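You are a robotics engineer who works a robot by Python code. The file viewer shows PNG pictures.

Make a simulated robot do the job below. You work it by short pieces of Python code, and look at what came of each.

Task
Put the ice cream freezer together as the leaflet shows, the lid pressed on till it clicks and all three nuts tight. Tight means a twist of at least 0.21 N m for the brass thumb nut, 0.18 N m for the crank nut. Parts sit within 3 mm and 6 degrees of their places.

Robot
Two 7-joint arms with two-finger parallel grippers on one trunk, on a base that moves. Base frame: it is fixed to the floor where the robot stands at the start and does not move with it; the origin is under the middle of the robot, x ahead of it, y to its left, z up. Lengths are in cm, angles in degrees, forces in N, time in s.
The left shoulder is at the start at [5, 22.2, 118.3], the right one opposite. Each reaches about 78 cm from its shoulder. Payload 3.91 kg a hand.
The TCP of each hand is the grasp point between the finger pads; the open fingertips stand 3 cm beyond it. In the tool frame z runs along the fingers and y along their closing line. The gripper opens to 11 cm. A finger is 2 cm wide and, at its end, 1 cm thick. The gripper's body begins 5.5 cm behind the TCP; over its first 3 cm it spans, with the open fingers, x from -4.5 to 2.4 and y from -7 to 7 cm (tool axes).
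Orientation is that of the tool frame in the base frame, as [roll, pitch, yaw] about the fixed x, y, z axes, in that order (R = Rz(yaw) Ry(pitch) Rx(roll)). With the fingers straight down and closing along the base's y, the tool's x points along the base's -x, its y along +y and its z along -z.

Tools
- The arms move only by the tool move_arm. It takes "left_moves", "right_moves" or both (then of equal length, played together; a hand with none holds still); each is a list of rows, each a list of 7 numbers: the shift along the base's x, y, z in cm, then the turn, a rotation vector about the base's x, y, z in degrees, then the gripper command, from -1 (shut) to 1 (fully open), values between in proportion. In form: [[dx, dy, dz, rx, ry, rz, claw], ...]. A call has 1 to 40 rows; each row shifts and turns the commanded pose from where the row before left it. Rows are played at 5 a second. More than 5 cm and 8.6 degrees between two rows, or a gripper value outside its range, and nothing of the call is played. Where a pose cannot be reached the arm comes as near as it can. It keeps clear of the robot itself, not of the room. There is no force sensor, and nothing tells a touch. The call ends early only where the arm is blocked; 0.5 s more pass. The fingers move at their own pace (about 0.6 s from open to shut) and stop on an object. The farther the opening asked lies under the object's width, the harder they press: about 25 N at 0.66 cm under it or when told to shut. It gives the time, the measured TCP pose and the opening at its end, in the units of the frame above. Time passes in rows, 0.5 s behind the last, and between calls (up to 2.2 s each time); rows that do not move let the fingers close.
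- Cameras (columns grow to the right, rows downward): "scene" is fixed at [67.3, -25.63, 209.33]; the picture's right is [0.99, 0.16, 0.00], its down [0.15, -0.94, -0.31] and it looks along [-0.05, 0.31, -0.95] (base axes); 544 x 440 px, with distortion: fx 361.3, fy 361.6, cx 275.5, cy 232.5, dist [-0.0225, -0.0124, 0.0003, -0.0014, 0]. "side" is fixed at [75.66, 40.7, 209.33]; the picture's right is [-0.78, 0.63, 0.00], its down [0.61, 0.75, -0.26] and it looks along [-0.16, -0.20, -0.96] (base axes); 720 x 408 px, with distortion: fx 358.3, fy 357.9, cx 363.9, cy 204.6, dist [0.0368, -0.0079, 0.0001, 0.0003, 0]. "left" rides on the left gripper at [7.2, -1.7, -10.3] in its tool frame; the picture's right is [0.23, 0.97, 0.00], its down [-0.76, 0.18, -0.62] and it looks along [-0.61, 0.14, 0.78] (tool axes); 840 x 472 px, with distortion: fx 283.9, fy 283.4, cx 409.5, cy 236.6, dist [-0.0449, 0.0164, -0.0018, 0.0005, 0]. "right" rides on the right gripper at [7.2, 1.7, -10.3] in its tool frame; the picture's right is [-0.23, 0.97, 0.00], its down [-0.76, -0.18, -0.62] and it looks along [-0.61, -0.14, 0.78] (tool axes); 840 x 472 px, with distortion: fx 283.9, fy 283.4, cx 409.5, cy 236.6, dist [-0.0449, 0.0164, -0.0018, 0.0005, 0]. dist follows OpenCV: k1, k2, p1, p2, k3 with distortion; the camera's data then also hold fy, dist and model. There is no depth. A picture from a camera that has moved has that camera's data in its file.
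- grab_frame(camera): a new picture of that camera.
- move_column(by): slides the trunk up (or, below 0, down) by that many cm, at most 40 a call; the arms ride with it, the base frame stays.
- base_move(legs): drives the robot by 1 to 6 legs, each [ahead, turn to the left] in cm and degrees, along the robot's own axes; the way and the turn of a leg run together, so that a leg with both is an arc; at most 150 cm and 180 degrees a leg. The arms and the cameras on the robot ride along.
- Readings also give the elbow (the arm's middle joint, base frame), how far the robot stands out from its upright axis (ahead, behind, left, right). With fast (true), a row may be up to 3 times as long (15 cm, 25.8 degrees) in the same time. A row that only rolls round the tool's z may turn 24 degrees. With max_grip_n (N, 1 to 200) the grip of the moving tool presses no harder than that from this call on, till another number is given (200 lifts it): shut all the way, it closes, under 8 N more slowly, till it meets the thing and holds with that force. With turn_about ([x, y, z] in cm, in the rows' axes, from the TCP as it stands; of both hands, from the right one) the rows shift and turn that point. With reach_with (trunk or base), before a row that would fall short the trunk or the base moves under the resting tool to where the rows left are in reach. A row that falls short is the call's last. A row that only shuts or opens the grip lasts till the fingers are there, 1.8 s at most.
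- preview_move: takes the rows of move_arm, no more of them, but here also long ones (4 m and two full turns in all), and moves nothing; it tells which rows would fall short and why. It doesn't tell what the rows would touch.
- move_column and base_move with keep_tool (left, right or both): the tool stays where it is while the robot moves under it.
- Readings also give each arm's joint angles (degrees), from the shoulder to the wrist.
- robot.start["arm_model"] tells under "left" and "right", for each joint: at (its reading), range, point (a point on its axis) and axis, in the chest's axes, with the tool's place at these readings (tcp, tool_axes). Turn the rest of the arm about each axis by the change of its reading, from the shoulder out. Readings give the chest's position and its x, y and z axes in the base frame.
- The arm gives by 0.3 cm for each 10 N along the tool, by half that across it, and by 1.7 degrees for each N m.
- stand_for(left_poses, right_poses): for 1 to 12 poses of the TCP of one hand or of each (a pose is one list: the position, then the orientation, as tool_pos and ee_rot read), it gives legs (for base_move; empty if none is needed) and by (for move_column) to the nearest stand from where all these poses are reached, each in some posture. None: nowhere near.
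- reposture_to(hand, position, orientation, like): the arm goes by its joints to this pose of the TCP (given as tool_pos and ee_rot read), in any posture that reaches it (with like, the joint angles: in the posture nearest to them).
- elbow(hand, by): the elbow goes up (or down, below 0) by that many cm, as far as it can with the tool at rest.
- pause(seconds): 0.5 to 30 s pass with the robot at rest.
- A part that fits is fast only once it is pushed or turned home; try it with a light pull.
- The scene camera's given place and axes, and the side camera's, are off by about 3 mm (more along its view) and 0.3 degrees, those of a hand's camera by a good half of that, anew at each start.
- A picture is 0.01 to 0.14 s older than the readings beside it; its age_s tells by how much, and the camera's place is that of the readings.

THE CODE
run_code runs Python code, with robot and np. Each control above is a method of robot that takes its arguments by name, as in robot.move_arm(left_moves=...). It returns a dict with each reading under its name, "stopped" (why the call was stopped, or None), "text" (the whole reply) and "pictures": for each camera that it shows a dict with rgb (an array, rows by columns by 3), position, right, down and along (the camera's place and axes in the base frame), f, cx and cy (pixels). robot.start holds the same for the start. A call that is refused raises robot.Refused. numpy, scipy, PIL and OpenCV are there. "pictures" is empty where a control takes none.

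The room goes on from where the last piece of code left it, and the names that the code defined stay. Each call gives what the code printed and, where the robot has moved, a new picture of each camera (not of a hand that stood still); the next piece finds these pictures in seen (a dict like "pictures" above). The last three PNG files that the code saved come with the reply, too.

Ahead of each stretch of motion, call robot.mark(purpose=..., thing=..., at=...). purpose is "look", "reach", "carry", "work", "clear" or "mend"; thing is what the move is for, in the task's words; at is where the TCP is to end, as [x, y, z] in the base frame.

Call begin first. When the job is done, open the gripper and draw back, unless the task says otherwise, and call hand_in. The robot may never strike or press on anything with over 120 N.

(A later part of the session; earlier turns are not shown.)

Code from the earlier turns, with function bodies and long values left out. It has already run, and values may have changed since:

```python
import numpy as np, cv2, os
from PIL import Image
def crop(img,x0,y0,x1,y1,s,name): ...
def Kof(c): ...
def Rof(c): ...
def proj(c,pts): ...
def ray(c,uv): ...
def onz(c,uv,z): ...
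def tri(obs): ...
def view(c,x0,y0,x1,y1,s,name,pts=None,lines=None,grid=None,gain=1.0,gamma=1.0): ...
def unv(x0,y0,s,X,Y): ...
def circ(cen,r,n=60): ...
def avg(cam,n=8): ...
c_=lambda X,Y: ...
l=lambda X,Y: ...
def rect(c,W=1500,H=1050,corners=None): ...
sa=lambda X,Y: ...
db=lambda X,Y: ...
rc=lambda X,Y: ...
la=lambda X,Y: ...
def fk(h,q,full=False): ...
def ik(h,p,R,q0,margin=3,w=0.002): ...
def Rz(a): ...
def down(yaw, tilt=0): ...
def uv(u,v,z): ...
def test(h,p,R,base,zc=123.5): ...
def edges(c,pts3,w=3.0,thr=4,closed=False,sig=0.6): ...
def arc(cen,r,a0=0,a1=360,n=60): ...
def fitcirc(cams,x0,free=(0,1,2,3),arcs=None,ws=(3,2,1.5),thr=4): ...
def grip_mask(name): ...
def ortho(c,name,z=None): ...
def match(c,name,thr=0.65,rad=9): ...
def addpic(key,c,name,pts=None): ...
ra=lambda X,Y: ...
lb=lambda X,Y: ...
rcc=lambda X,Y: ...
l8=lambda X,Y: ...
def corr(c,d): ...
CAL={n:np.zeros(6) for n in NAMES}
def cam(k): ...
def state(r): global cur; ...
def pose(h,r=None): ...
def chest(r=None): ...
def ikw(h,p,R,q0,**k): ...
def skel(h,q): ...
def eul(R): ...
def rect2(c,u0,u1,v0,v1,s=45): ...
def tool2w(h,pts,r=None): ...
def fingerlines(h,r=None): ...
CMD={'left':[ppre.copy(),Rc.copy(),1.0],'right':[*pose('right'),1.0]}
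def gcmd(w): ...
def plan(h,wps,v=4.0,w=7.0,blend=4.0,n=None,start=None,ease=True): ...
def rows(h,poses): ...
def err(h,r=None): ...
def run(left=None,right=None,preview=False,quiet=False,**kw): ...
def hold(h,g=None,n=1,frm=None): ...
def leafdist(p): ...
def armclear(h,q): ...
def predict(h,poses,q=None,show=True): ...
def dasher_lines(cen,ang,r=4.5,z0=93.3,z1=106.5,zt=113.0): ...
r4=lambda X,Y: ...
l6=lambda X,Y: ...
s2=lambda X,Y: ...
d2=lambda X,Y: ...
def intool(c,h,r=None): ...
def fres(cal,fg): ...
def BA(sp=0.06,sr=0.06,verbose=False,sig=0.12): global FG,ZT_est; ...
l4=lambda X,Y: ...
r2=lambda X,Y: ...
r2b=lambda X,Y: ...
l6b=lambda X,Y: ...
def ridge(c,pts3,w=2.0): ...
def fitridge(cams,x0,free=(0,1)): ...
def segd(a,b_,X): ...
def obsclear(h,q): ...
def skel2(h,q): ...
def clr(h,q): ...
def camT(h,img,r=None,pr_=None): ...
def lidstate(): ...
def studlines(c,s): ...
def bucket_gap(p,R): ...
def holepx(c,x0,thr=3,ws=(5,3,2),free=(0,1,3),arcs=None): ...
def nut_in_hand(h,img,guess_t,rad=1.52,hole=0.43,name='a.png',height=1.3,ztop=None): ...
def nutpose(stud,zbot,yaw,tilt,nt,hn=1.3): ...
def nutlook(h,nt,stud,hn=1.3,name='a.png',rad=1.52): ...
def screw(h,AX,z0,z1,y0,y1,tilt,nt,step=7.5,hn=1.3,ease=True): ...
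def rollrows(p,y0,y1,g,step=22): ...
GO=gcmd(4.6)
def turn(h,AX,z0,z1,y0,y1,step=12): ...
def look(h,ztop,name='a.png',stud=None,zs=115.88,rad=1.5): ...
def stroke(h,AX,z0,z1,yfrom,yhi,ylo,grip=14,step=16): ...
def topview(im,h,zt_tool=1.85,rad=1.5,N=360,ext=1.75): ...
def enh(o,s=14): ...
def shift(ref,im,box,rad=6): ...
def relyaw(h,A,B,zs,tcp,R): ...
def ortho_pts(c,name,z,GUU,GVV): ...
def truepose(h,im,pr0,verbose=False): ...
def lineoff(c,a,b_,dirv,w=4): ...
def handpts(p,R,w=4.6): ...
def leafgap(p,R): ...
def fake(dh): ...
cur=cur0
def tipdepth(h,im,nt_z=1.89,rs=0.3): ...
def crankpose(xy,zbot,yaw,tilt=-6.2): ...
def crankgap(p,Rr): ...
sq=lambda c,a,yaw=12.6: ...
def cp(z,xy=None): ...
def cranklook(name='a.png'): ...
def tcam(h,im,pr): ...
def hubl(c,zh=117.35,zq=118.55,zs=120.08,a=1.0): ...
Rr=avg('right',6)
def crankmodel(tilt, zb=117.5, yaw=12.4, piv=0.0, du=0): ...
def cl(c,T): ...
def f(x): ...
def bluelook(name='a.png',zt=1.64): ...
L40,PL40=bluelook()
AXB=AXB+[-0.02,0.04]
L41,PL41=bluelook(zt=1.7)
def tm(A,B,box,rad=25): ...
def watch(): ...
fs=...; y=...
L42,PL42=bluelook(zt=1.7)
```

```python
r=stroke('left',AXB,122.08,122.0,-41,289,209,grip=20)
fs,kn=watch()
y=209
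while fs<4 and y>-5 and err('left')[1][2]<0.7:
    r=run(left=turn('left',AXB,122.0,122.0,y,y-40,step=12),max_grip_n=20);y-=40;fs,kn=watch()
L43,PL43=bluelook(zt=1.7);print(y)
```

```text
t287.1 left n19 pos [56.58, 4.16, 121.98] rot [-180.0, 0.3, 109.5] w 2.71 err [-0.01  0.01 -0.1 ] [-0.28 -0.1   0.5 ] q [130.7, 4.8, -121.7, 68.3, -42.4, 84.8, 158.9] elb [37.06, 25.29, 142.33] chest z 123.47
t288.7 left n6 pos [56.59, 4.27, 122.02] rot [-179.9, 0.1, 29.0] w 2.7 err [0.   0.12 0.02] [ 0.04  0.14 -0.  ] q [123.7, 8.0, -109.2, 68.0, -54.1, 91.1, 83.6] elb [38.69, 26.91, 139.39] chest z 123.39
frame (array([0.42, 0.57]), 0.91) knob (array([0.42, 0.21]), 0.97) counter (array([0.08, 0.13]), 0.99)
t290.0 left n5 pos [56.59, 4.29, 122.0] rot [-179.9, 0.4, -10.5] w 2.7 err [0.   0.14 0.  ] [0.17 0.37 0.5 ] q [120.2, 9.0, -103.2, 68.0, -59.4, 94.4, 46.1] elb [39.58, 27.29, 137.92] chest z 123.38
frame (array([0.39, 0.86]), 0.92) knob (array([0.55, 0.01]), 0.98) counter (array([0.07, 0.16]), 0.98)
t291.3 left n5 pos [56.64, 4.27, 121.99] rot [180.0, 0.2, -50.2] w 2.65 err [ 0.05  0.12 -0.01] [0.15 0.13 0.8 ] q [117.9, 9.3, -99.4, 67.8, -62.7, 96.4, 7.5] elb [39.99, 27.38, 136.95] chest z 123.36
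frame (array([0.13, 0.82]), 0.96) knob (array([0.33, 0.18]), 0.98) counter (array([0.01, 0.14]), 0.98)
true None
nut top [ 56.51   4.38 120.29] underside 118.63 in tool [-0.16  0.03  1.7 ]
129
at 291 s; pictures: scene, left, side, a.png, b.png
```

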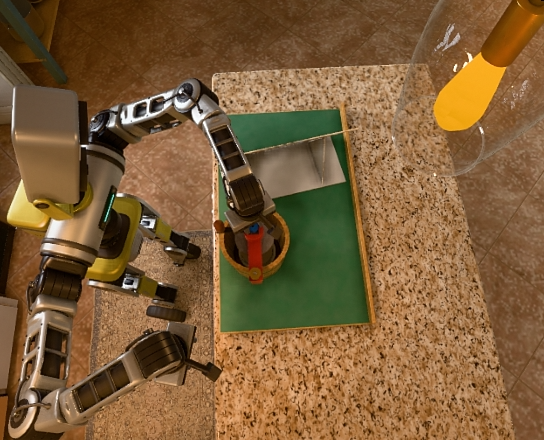

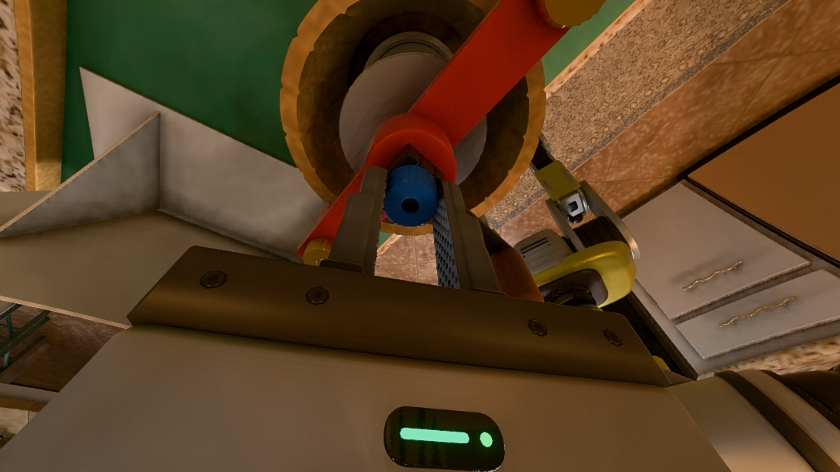

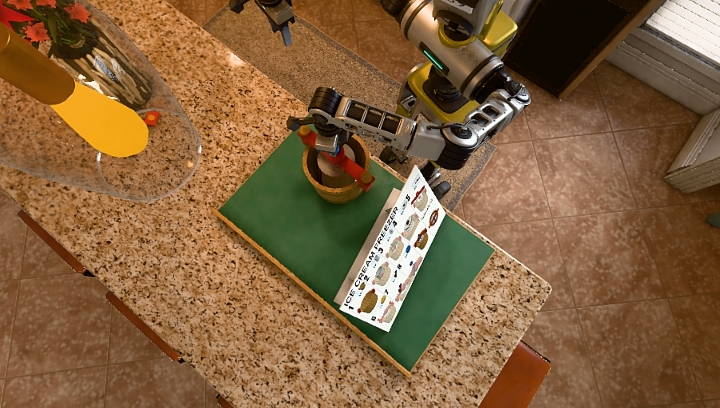

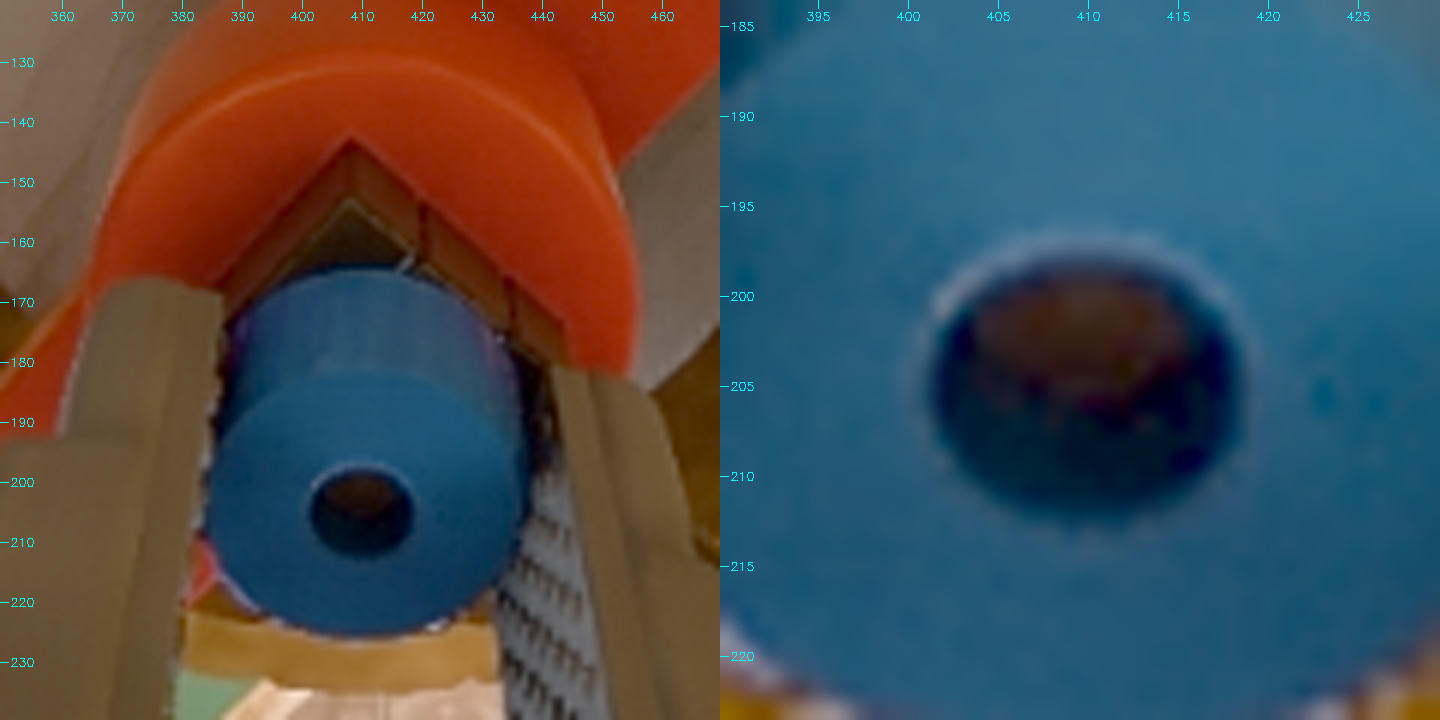

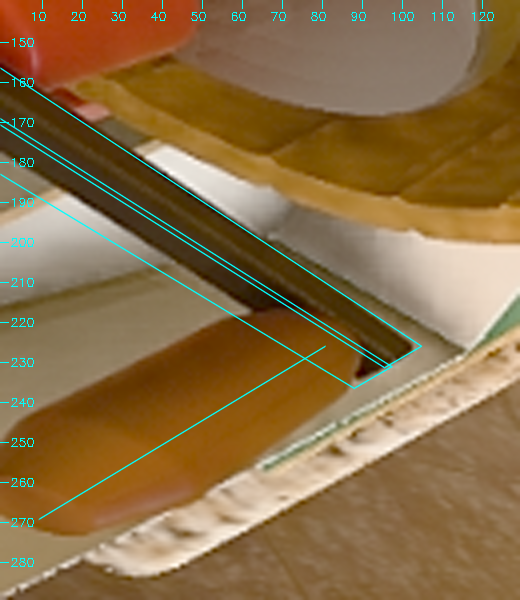

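```python
r=run(left=turn('left',AXB,122.0,122.0,129,89,step=8),max_grip_n=24);watch()
L44=avg('left',5);P44=pose('left');e44=err('left')[1][2]
if e44>0.6:
    robot.mark(purpose='clear',thing='crank nut',at=[float(AXB[0]),float(AXB[1]),122.0])
    r=run(left=hold('left',GO,1))
    L45=avg('left',5)
    print('spring-back',relyaw('left',L44,L45,92.1,*P44));watch()
    view(L45,330,100,500,270,5,'a.png',grid=10,gamma=0.6)
```

```text
t293.0 left n6 pos [56.62, 4.27, 122.0] rot [-180.0, 0.1, -90.2] w 2.63 err [0.03 0.12 0.  ] [ 0.1 -0.   0.8] q [115.0, 9.8, -94.4, 68.1, -67.0, 99.1, -31.1] elb [40.5, 27.7, 135.75] chest z 123.36
frame (array([0.09, 1.01]), 0.97) knob (array([0.61, 0.02]), 0.97) counter (array([0.02, 0.16]), 0.97)
t293.5 left n1 pos [56.62, 4.27, 122.0] rot [180.0, 0.2, -90.7] w 4.6 err [0.03 0.12 0.  ] [ 0.2 -0.   0.3] q [115.0, 9.7, -94.4, 68.1, -67.1, 99.1, -31.5] elb [40.5, 27.7, 135.75] chest z 123.36
spring-back (array([ 0.01,  0.01, -0.45,  0.  , -0.  ,  0.01]), np.float64(0.04125642092336079), 500)
frame (array([0.5 , 0.83]), 0.93) knob (array([0.56, 0.  ]), 0.97) counter (array([0.09, 0.14]), 0.99)
at 294 s; pictures: scene, left, side, a.png
```

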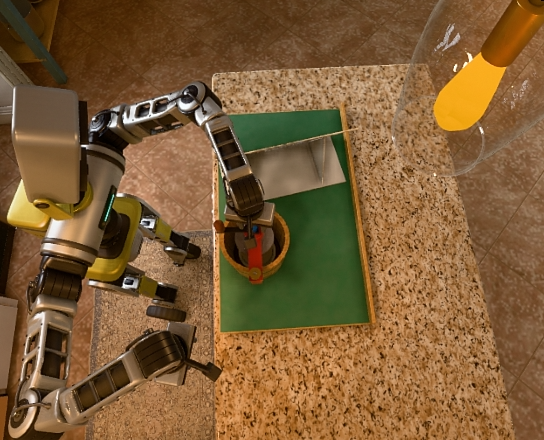

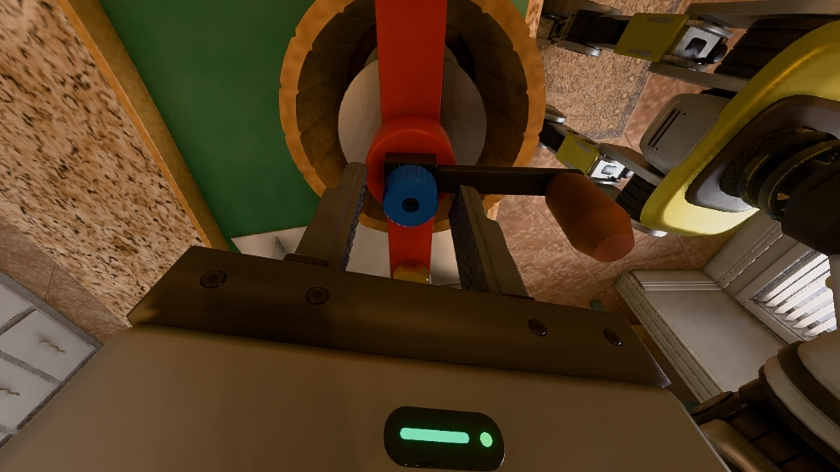

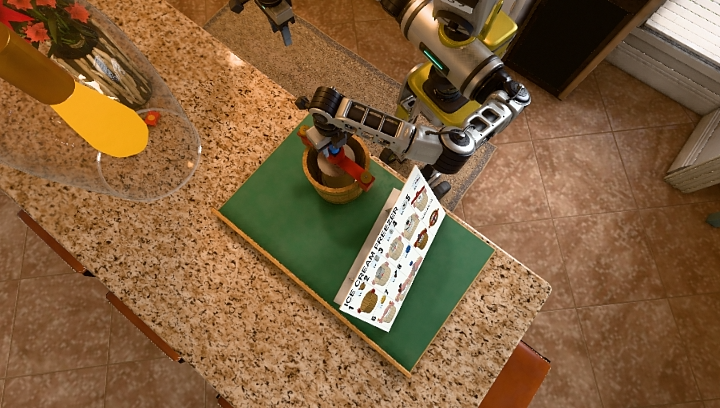

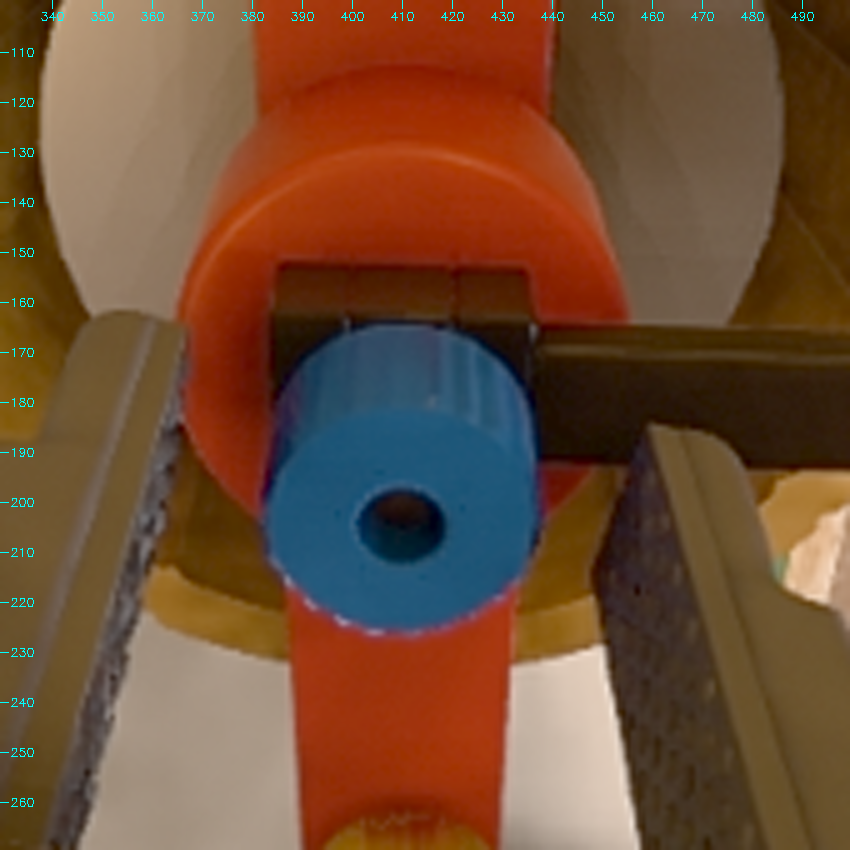

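```python
robot.mark(purpose='work',thing='crank nut',at=[float(AXB[0]),float(AXB[1]),122.0])
ps=hold('left',-1,1)+turn('left',AXB,122.0,122.0,89,44,step=7)
r=run(left=ps,max_grip_n=200);watch()
L46=avg('left',5);P46=pose('left')
robot.mark(purpose='clear',thing='crank nut',at=[float(AXB[0]),float(AXB[1]),122.0])
r=run(left=hold('left',GO,1))
L47=avg('left',5)
print('spring-back',relyaw('left',L46,L47,92.1,*P46));watch()
view(L47,330,100,500,270,5,'a.png',grid=10,gamma=0.6);
```

```text
t295.9 left n9 pos [56.64, 4.31, 122.0] rot [-180.0, 0.0, -135.1] w 2.67 err [0.05 0.16 0.  ] [-0.  -0.   0.9] q [113.0, 9.9, -91.1, 68.2, -69.9, 100.9, -75.1] elb [41.01, 27.87, 134.95] chest z 123.4
frame (array([0.29, 0.84]), 0.95) knob (array([0.5 , 0.25]), 0.97) counter (array([0.08, 0.12]), 0.97)
t296.4 left n1 pos [56.64, 4.3, 122.0] rot [179.9, 0.0, -135.4] w 4.58 err [0.05 0.15 0.  ] [0.07 0.07 0.6 ] q [112.9, 9.9, -91.0, 68.2, -70.0, 100.9, -75.6] elb [41.01, 27.87, 134.95] chest z 123.4
spring-back (array([ 0.01, -0.  , -0.68, -0.  , -0.  , -0.  ]), np.float64(0.03885972682832062), 500)
frame (array([0.35, 0.9 ]), 0.95) knob (array([0.58, 0.02]), 0.97) counter (array([0.07, 0.14]), 0.97)
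at 296 s; pictures: scene, left, side, a.png
```

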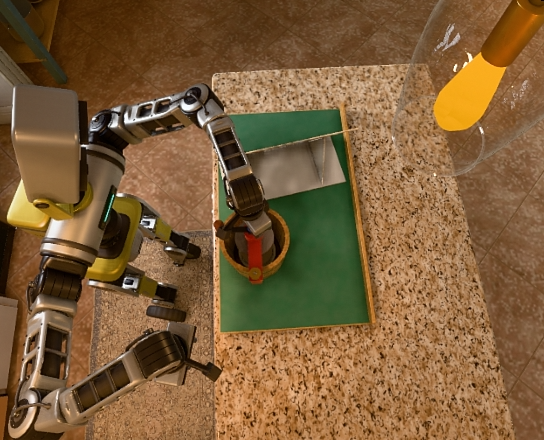

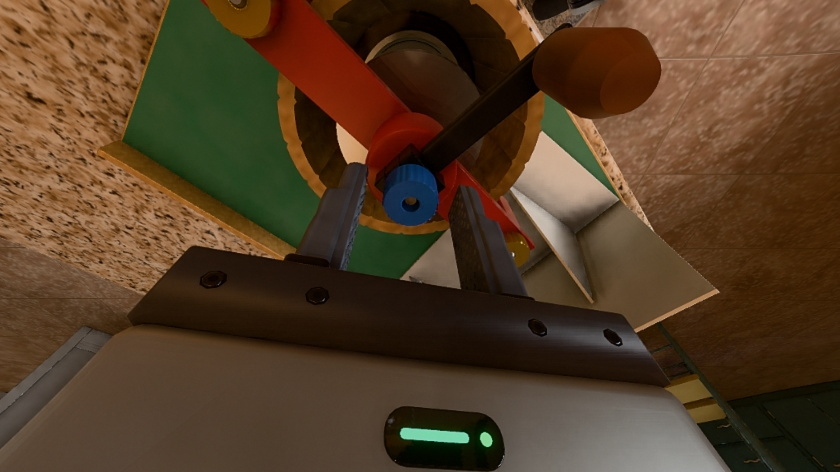

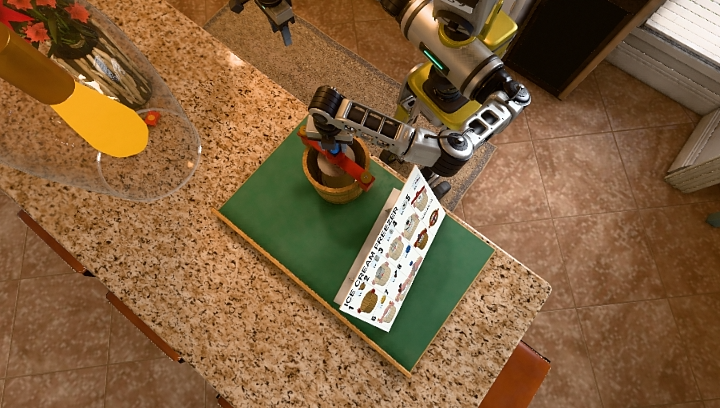

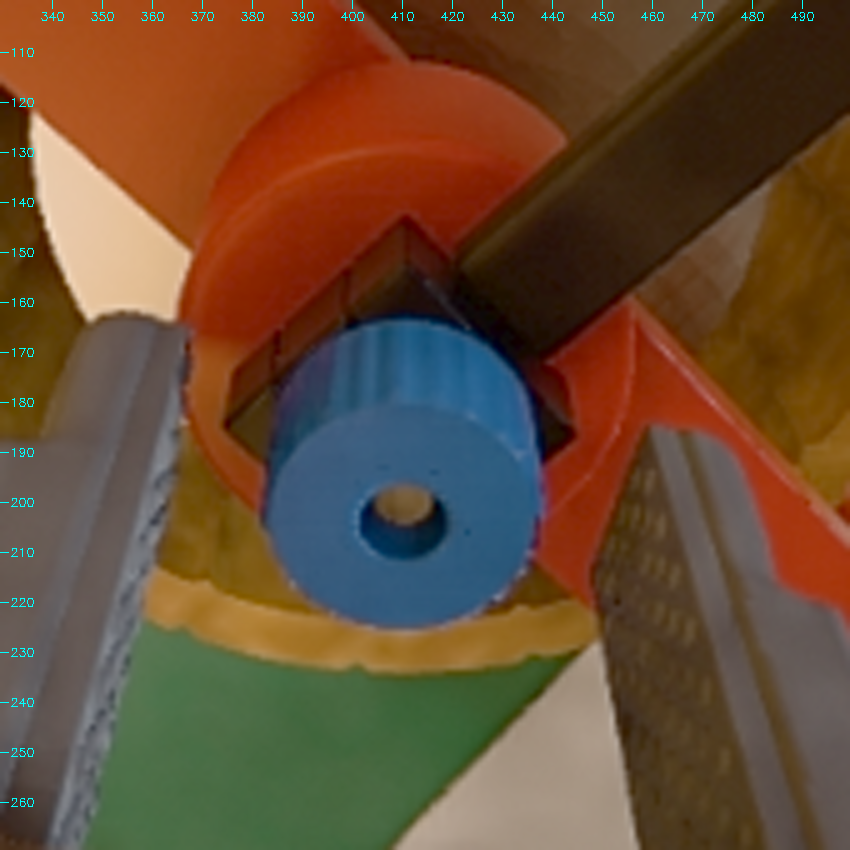

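```python
p0=CMD['left'][0]
ps=plan('left',[(p0+[0,0,7],down(44,0),gcmd(5.5)),([44,14,132],down(30,8),1)],v=3.5,w=7)
print([p.round(1) for p,R,g in ps],[leafgap(p,R) for p,R,g in ps])
t=robot.preview_move(left_moves=rows('left',ps))['text'];print(t)
if 'every row is in reach' in t:
    robot.mark(purpose='clear',thing='ice cream freezer',at=[44.0,14.0,132.0])
    r=run(left=ps)
    S10=corr(avg('scene',10),CAL['scene']);D10=corr(avg('side',10),CAL['side'])
    ims=[]
    for c in (S10,D10):
        u=proj(c,[55,4.2,113])[0];ims.append(view(c,u[0]-62,u[1]-62,u[0]+62,u[1]+62,6,None,grid=10,gamma=0.7)[:740,:740])
    Image.fromarray(np.hstack(ims)).save('a.png')
    c45=camT('left',L45,pr_=P44)
    view(c45,330,0,660,290,4,'b.png',grid=20,gamma=0.6,lines=cl(c45,crankmodel(0,117.4)))
```

```text
[array([ 56.6,   4.2, 123.7]), array([ 56.4,   4.3, 126.8]), array([ 55.2,   5.2, 128.9]), array([ 53. ,   7. , 129.9]), array([ 50.4,   9. , 130.5]), array([ 47.9,  11. , 131.1]), array([ 45.3,  13. , 131.7]), array([ 44.,  14., 132.])] [17.3, 19.0, 18.3, 16.3, 14.0, 12.1, 10.8, 10.4]
every row is in reach
t298.6 left n8 pos [44.06, 14.19, 132.0] rot [-179.6, 8.0, -149.5] w 11.0 err [0.06 0.19 0.  ] [-0.34 -0.2   0.44] q [136.6, 32.3, -93.0, 99.4, -54.9, 105.4, -80.0] elb [31.64, 38.57, 142.23] chest z 123.41
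at 299 s; pictures: scene, left, side, a.png, b.png
```

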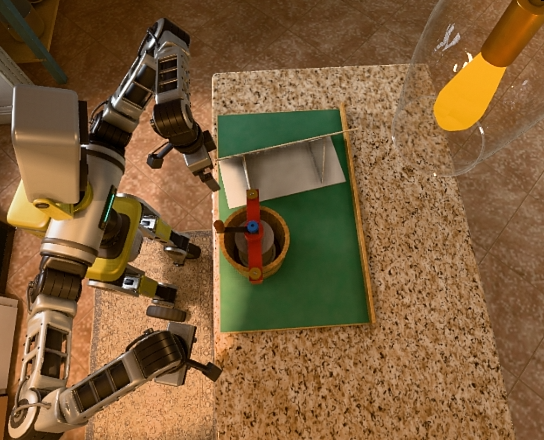

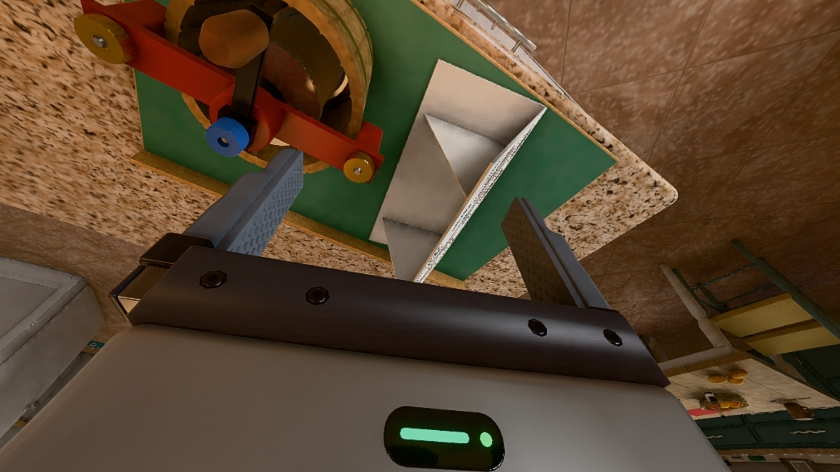

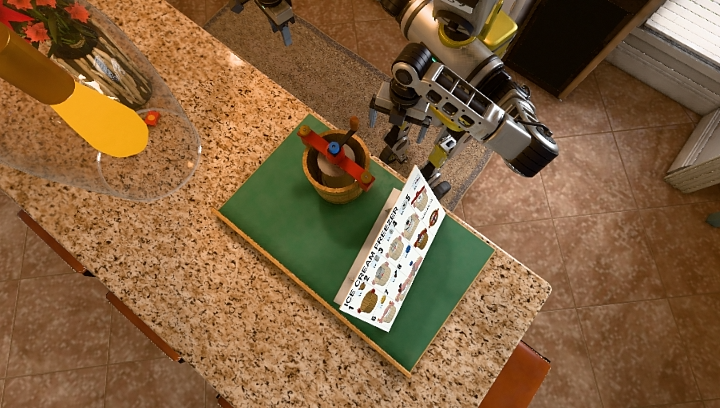

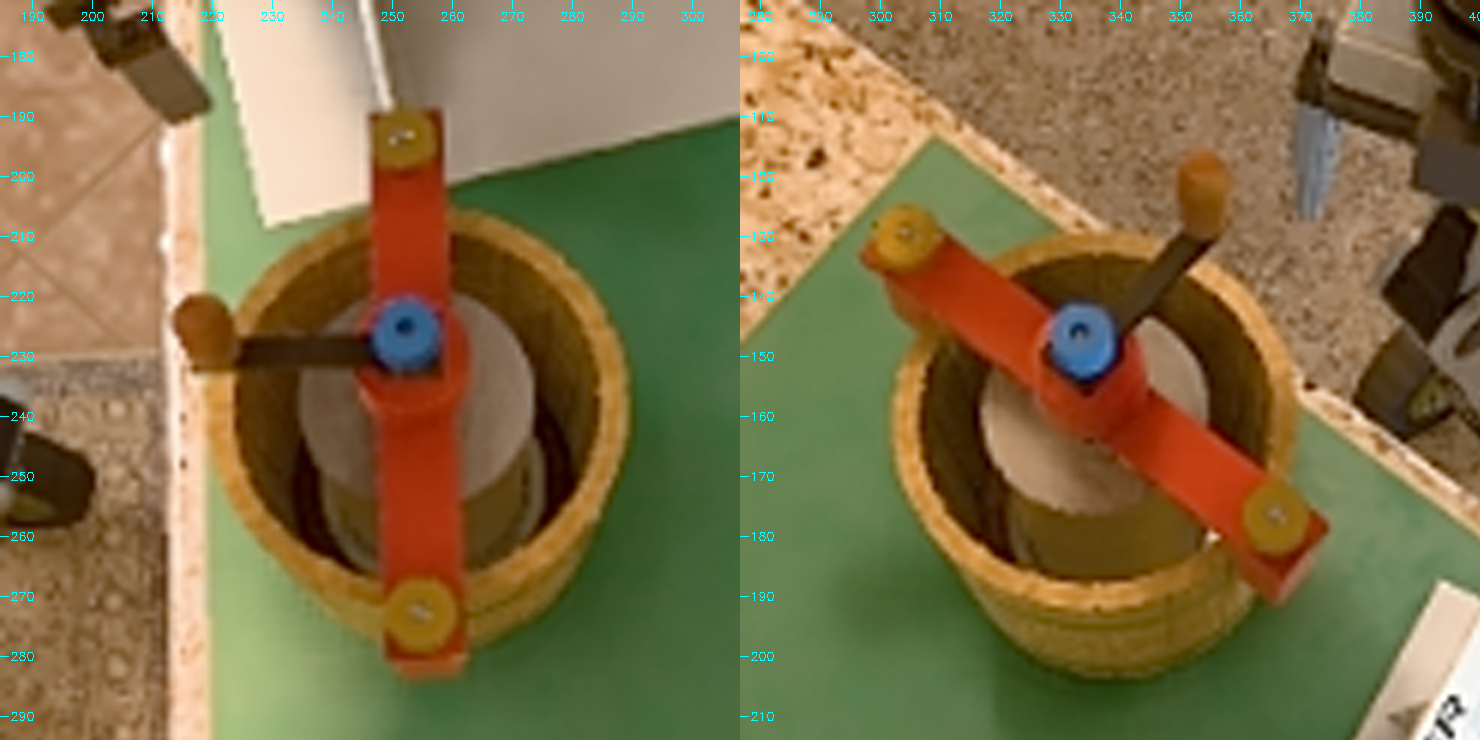

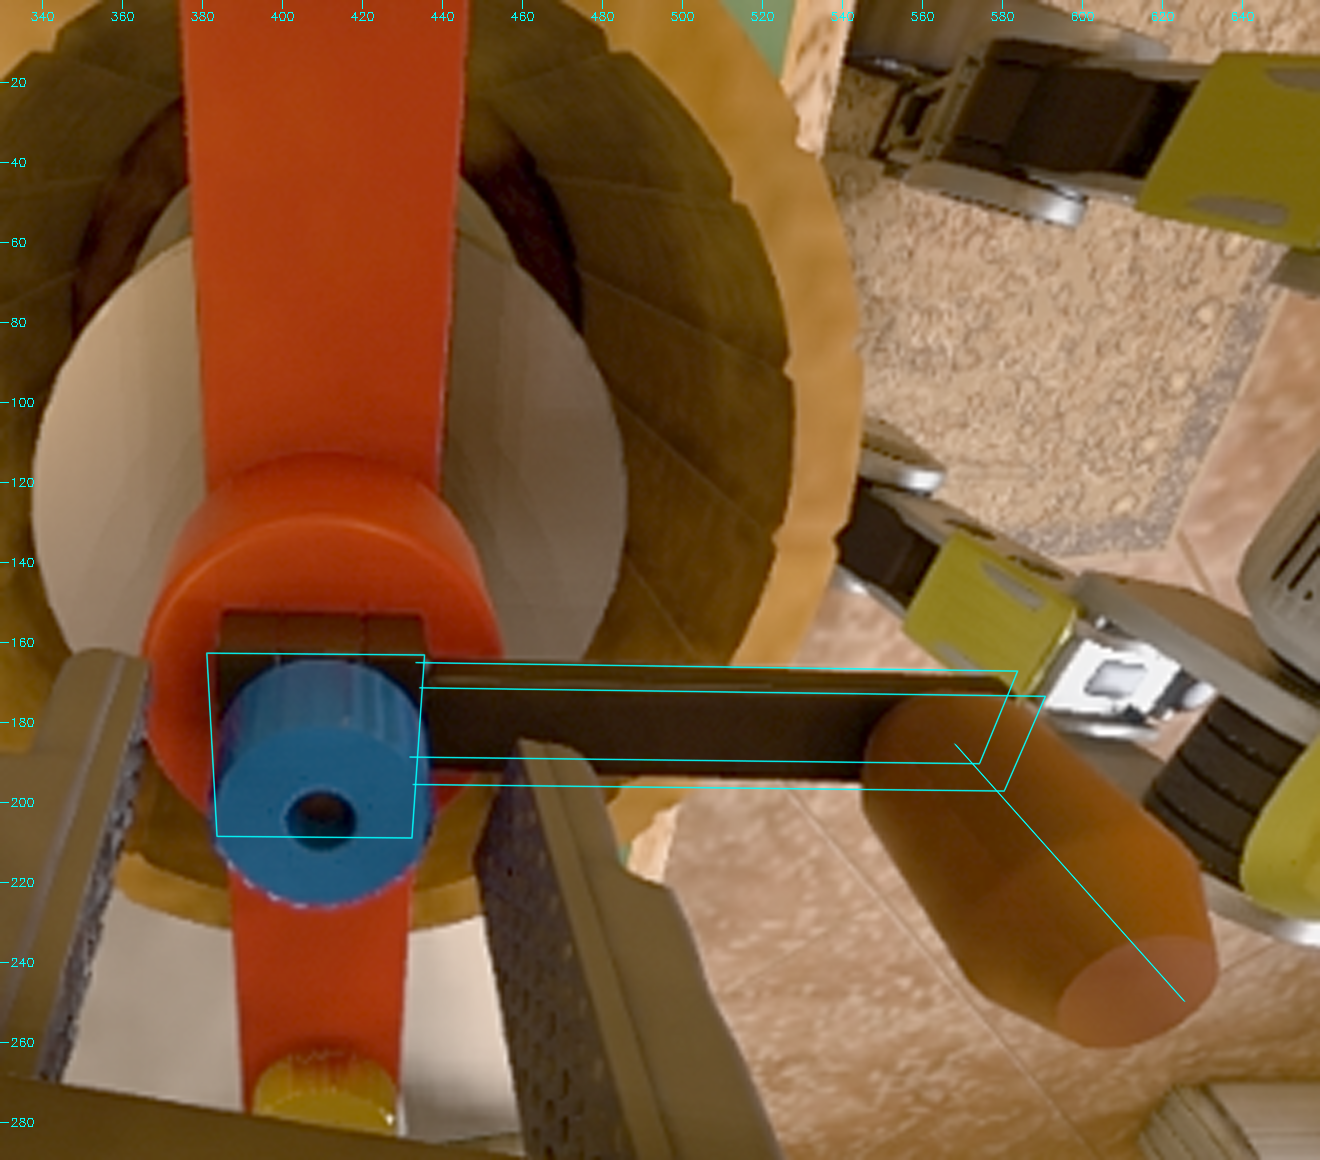

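```python
s0=robot.start['pictures']['scene']['rgb'];d0=robot.start['pictures']['side']['rgb']
Image.fromarray(np.hstack([s0,S10['rgb']])).resize((1632,660),Image.BICUBIC).save('a.png')
Image.fromarray(np.vstack([d0,D10['rgb']])).resize((1080,1224),Image.BICUBIC).save('b.png')
for nm,box in dict(leaflet=(345,240,410,320),vase=(70,40,150,105),flower=(143,108,163,128),traycorner=(205,200,235,230)).items():
    print(nm,tm({'rgb':d0},D10,box,rad=12))
print(cur['left_grip_width'],cur['right_grip_width'],cur['left_tool_pos'],cur['right_tool_pos'])
```

```text
leaflet (array([0.01, 0.01]), 0.99)
vase (array([0., 0.]), 1.0)
flower (array([-0.07,  0.03]), 0.99)
traycorner (array([ 0.01, -0.01]), 0.99)
11.0 4.6 [44.06, 14.19, 132.0] [48.62, -28.67, 127.78]
at 299 s; pictures: a.png, b.png
```

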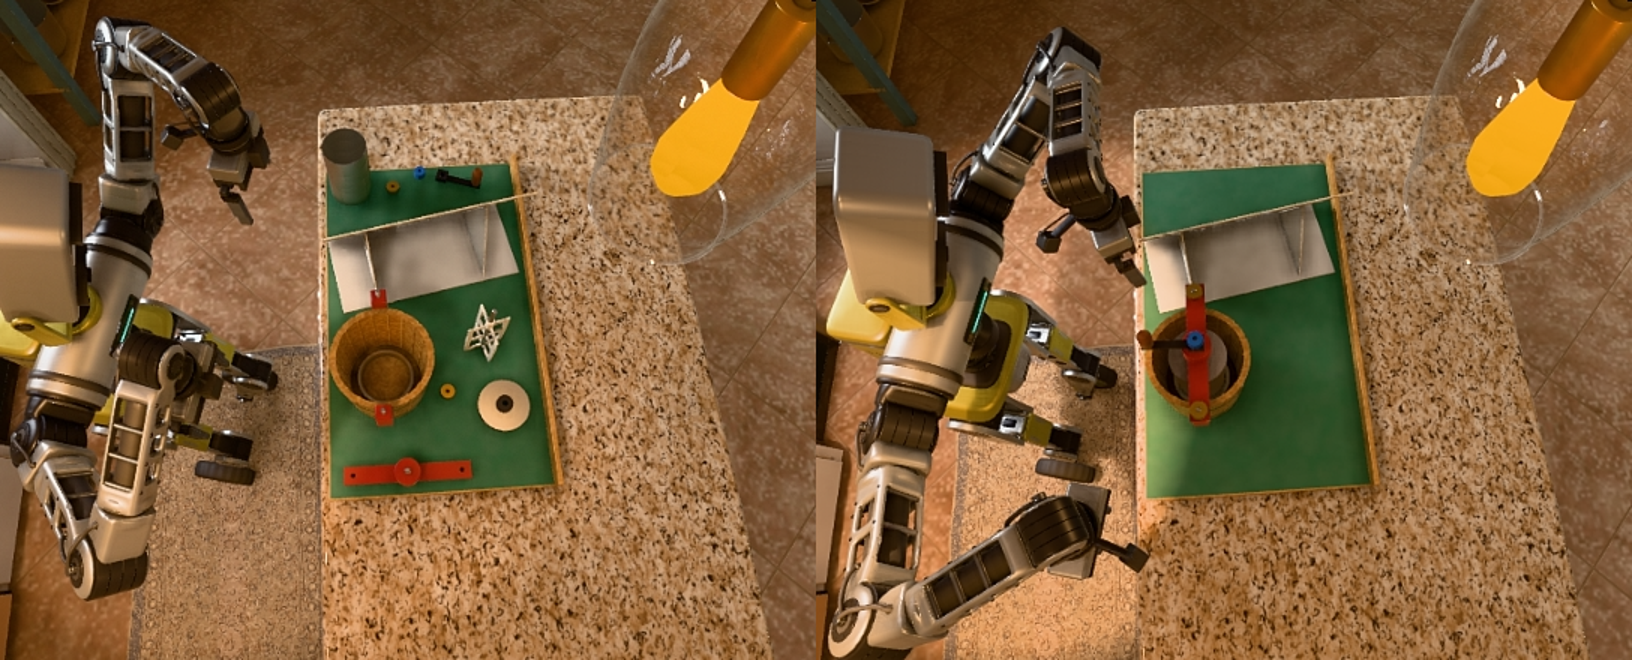

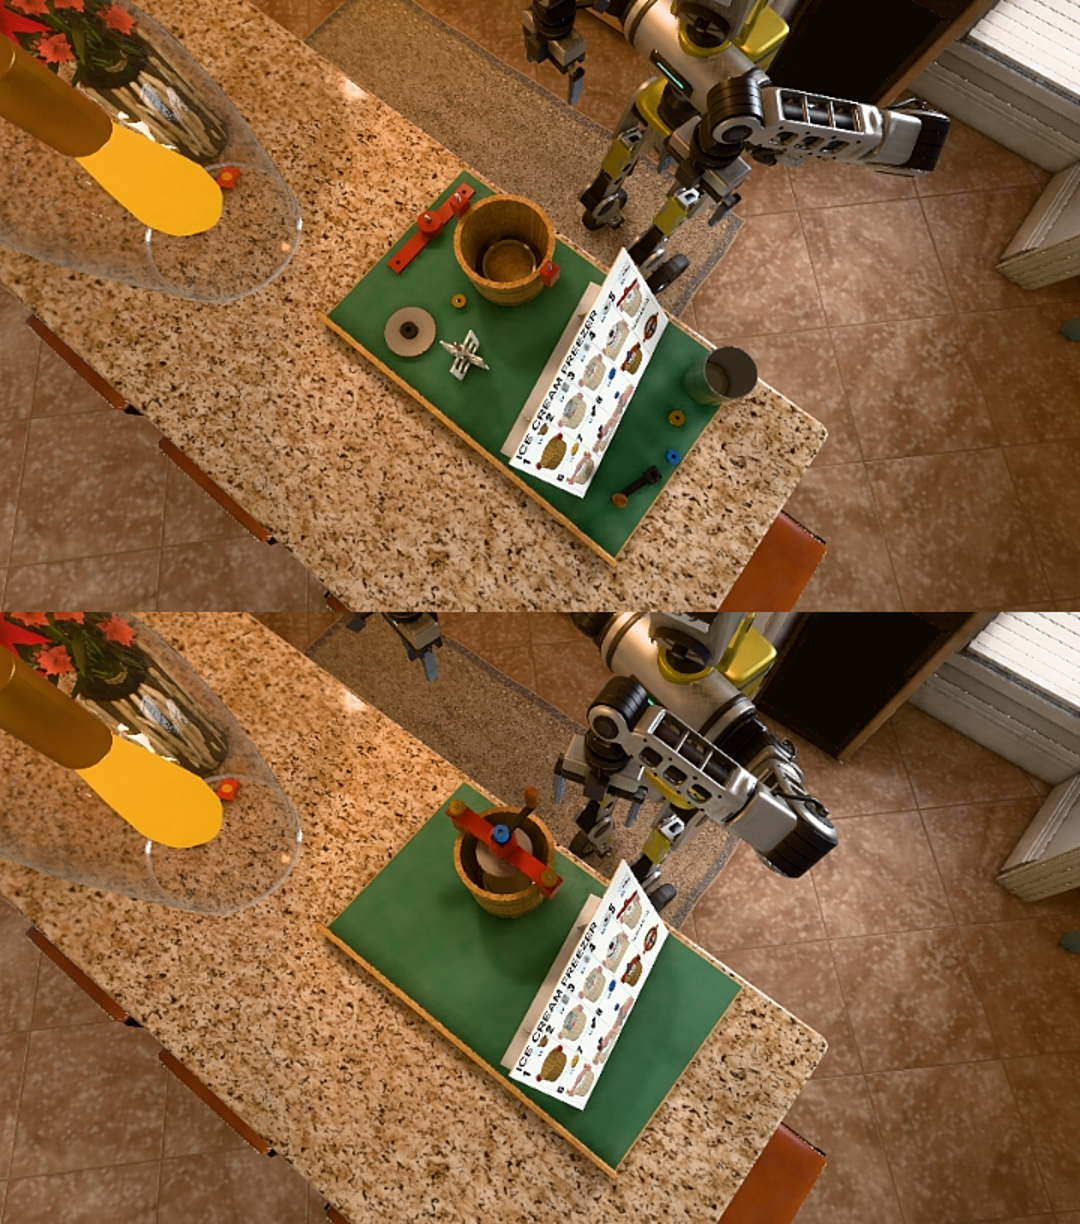

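Request:
hand_in()

```text
Handed in.
```

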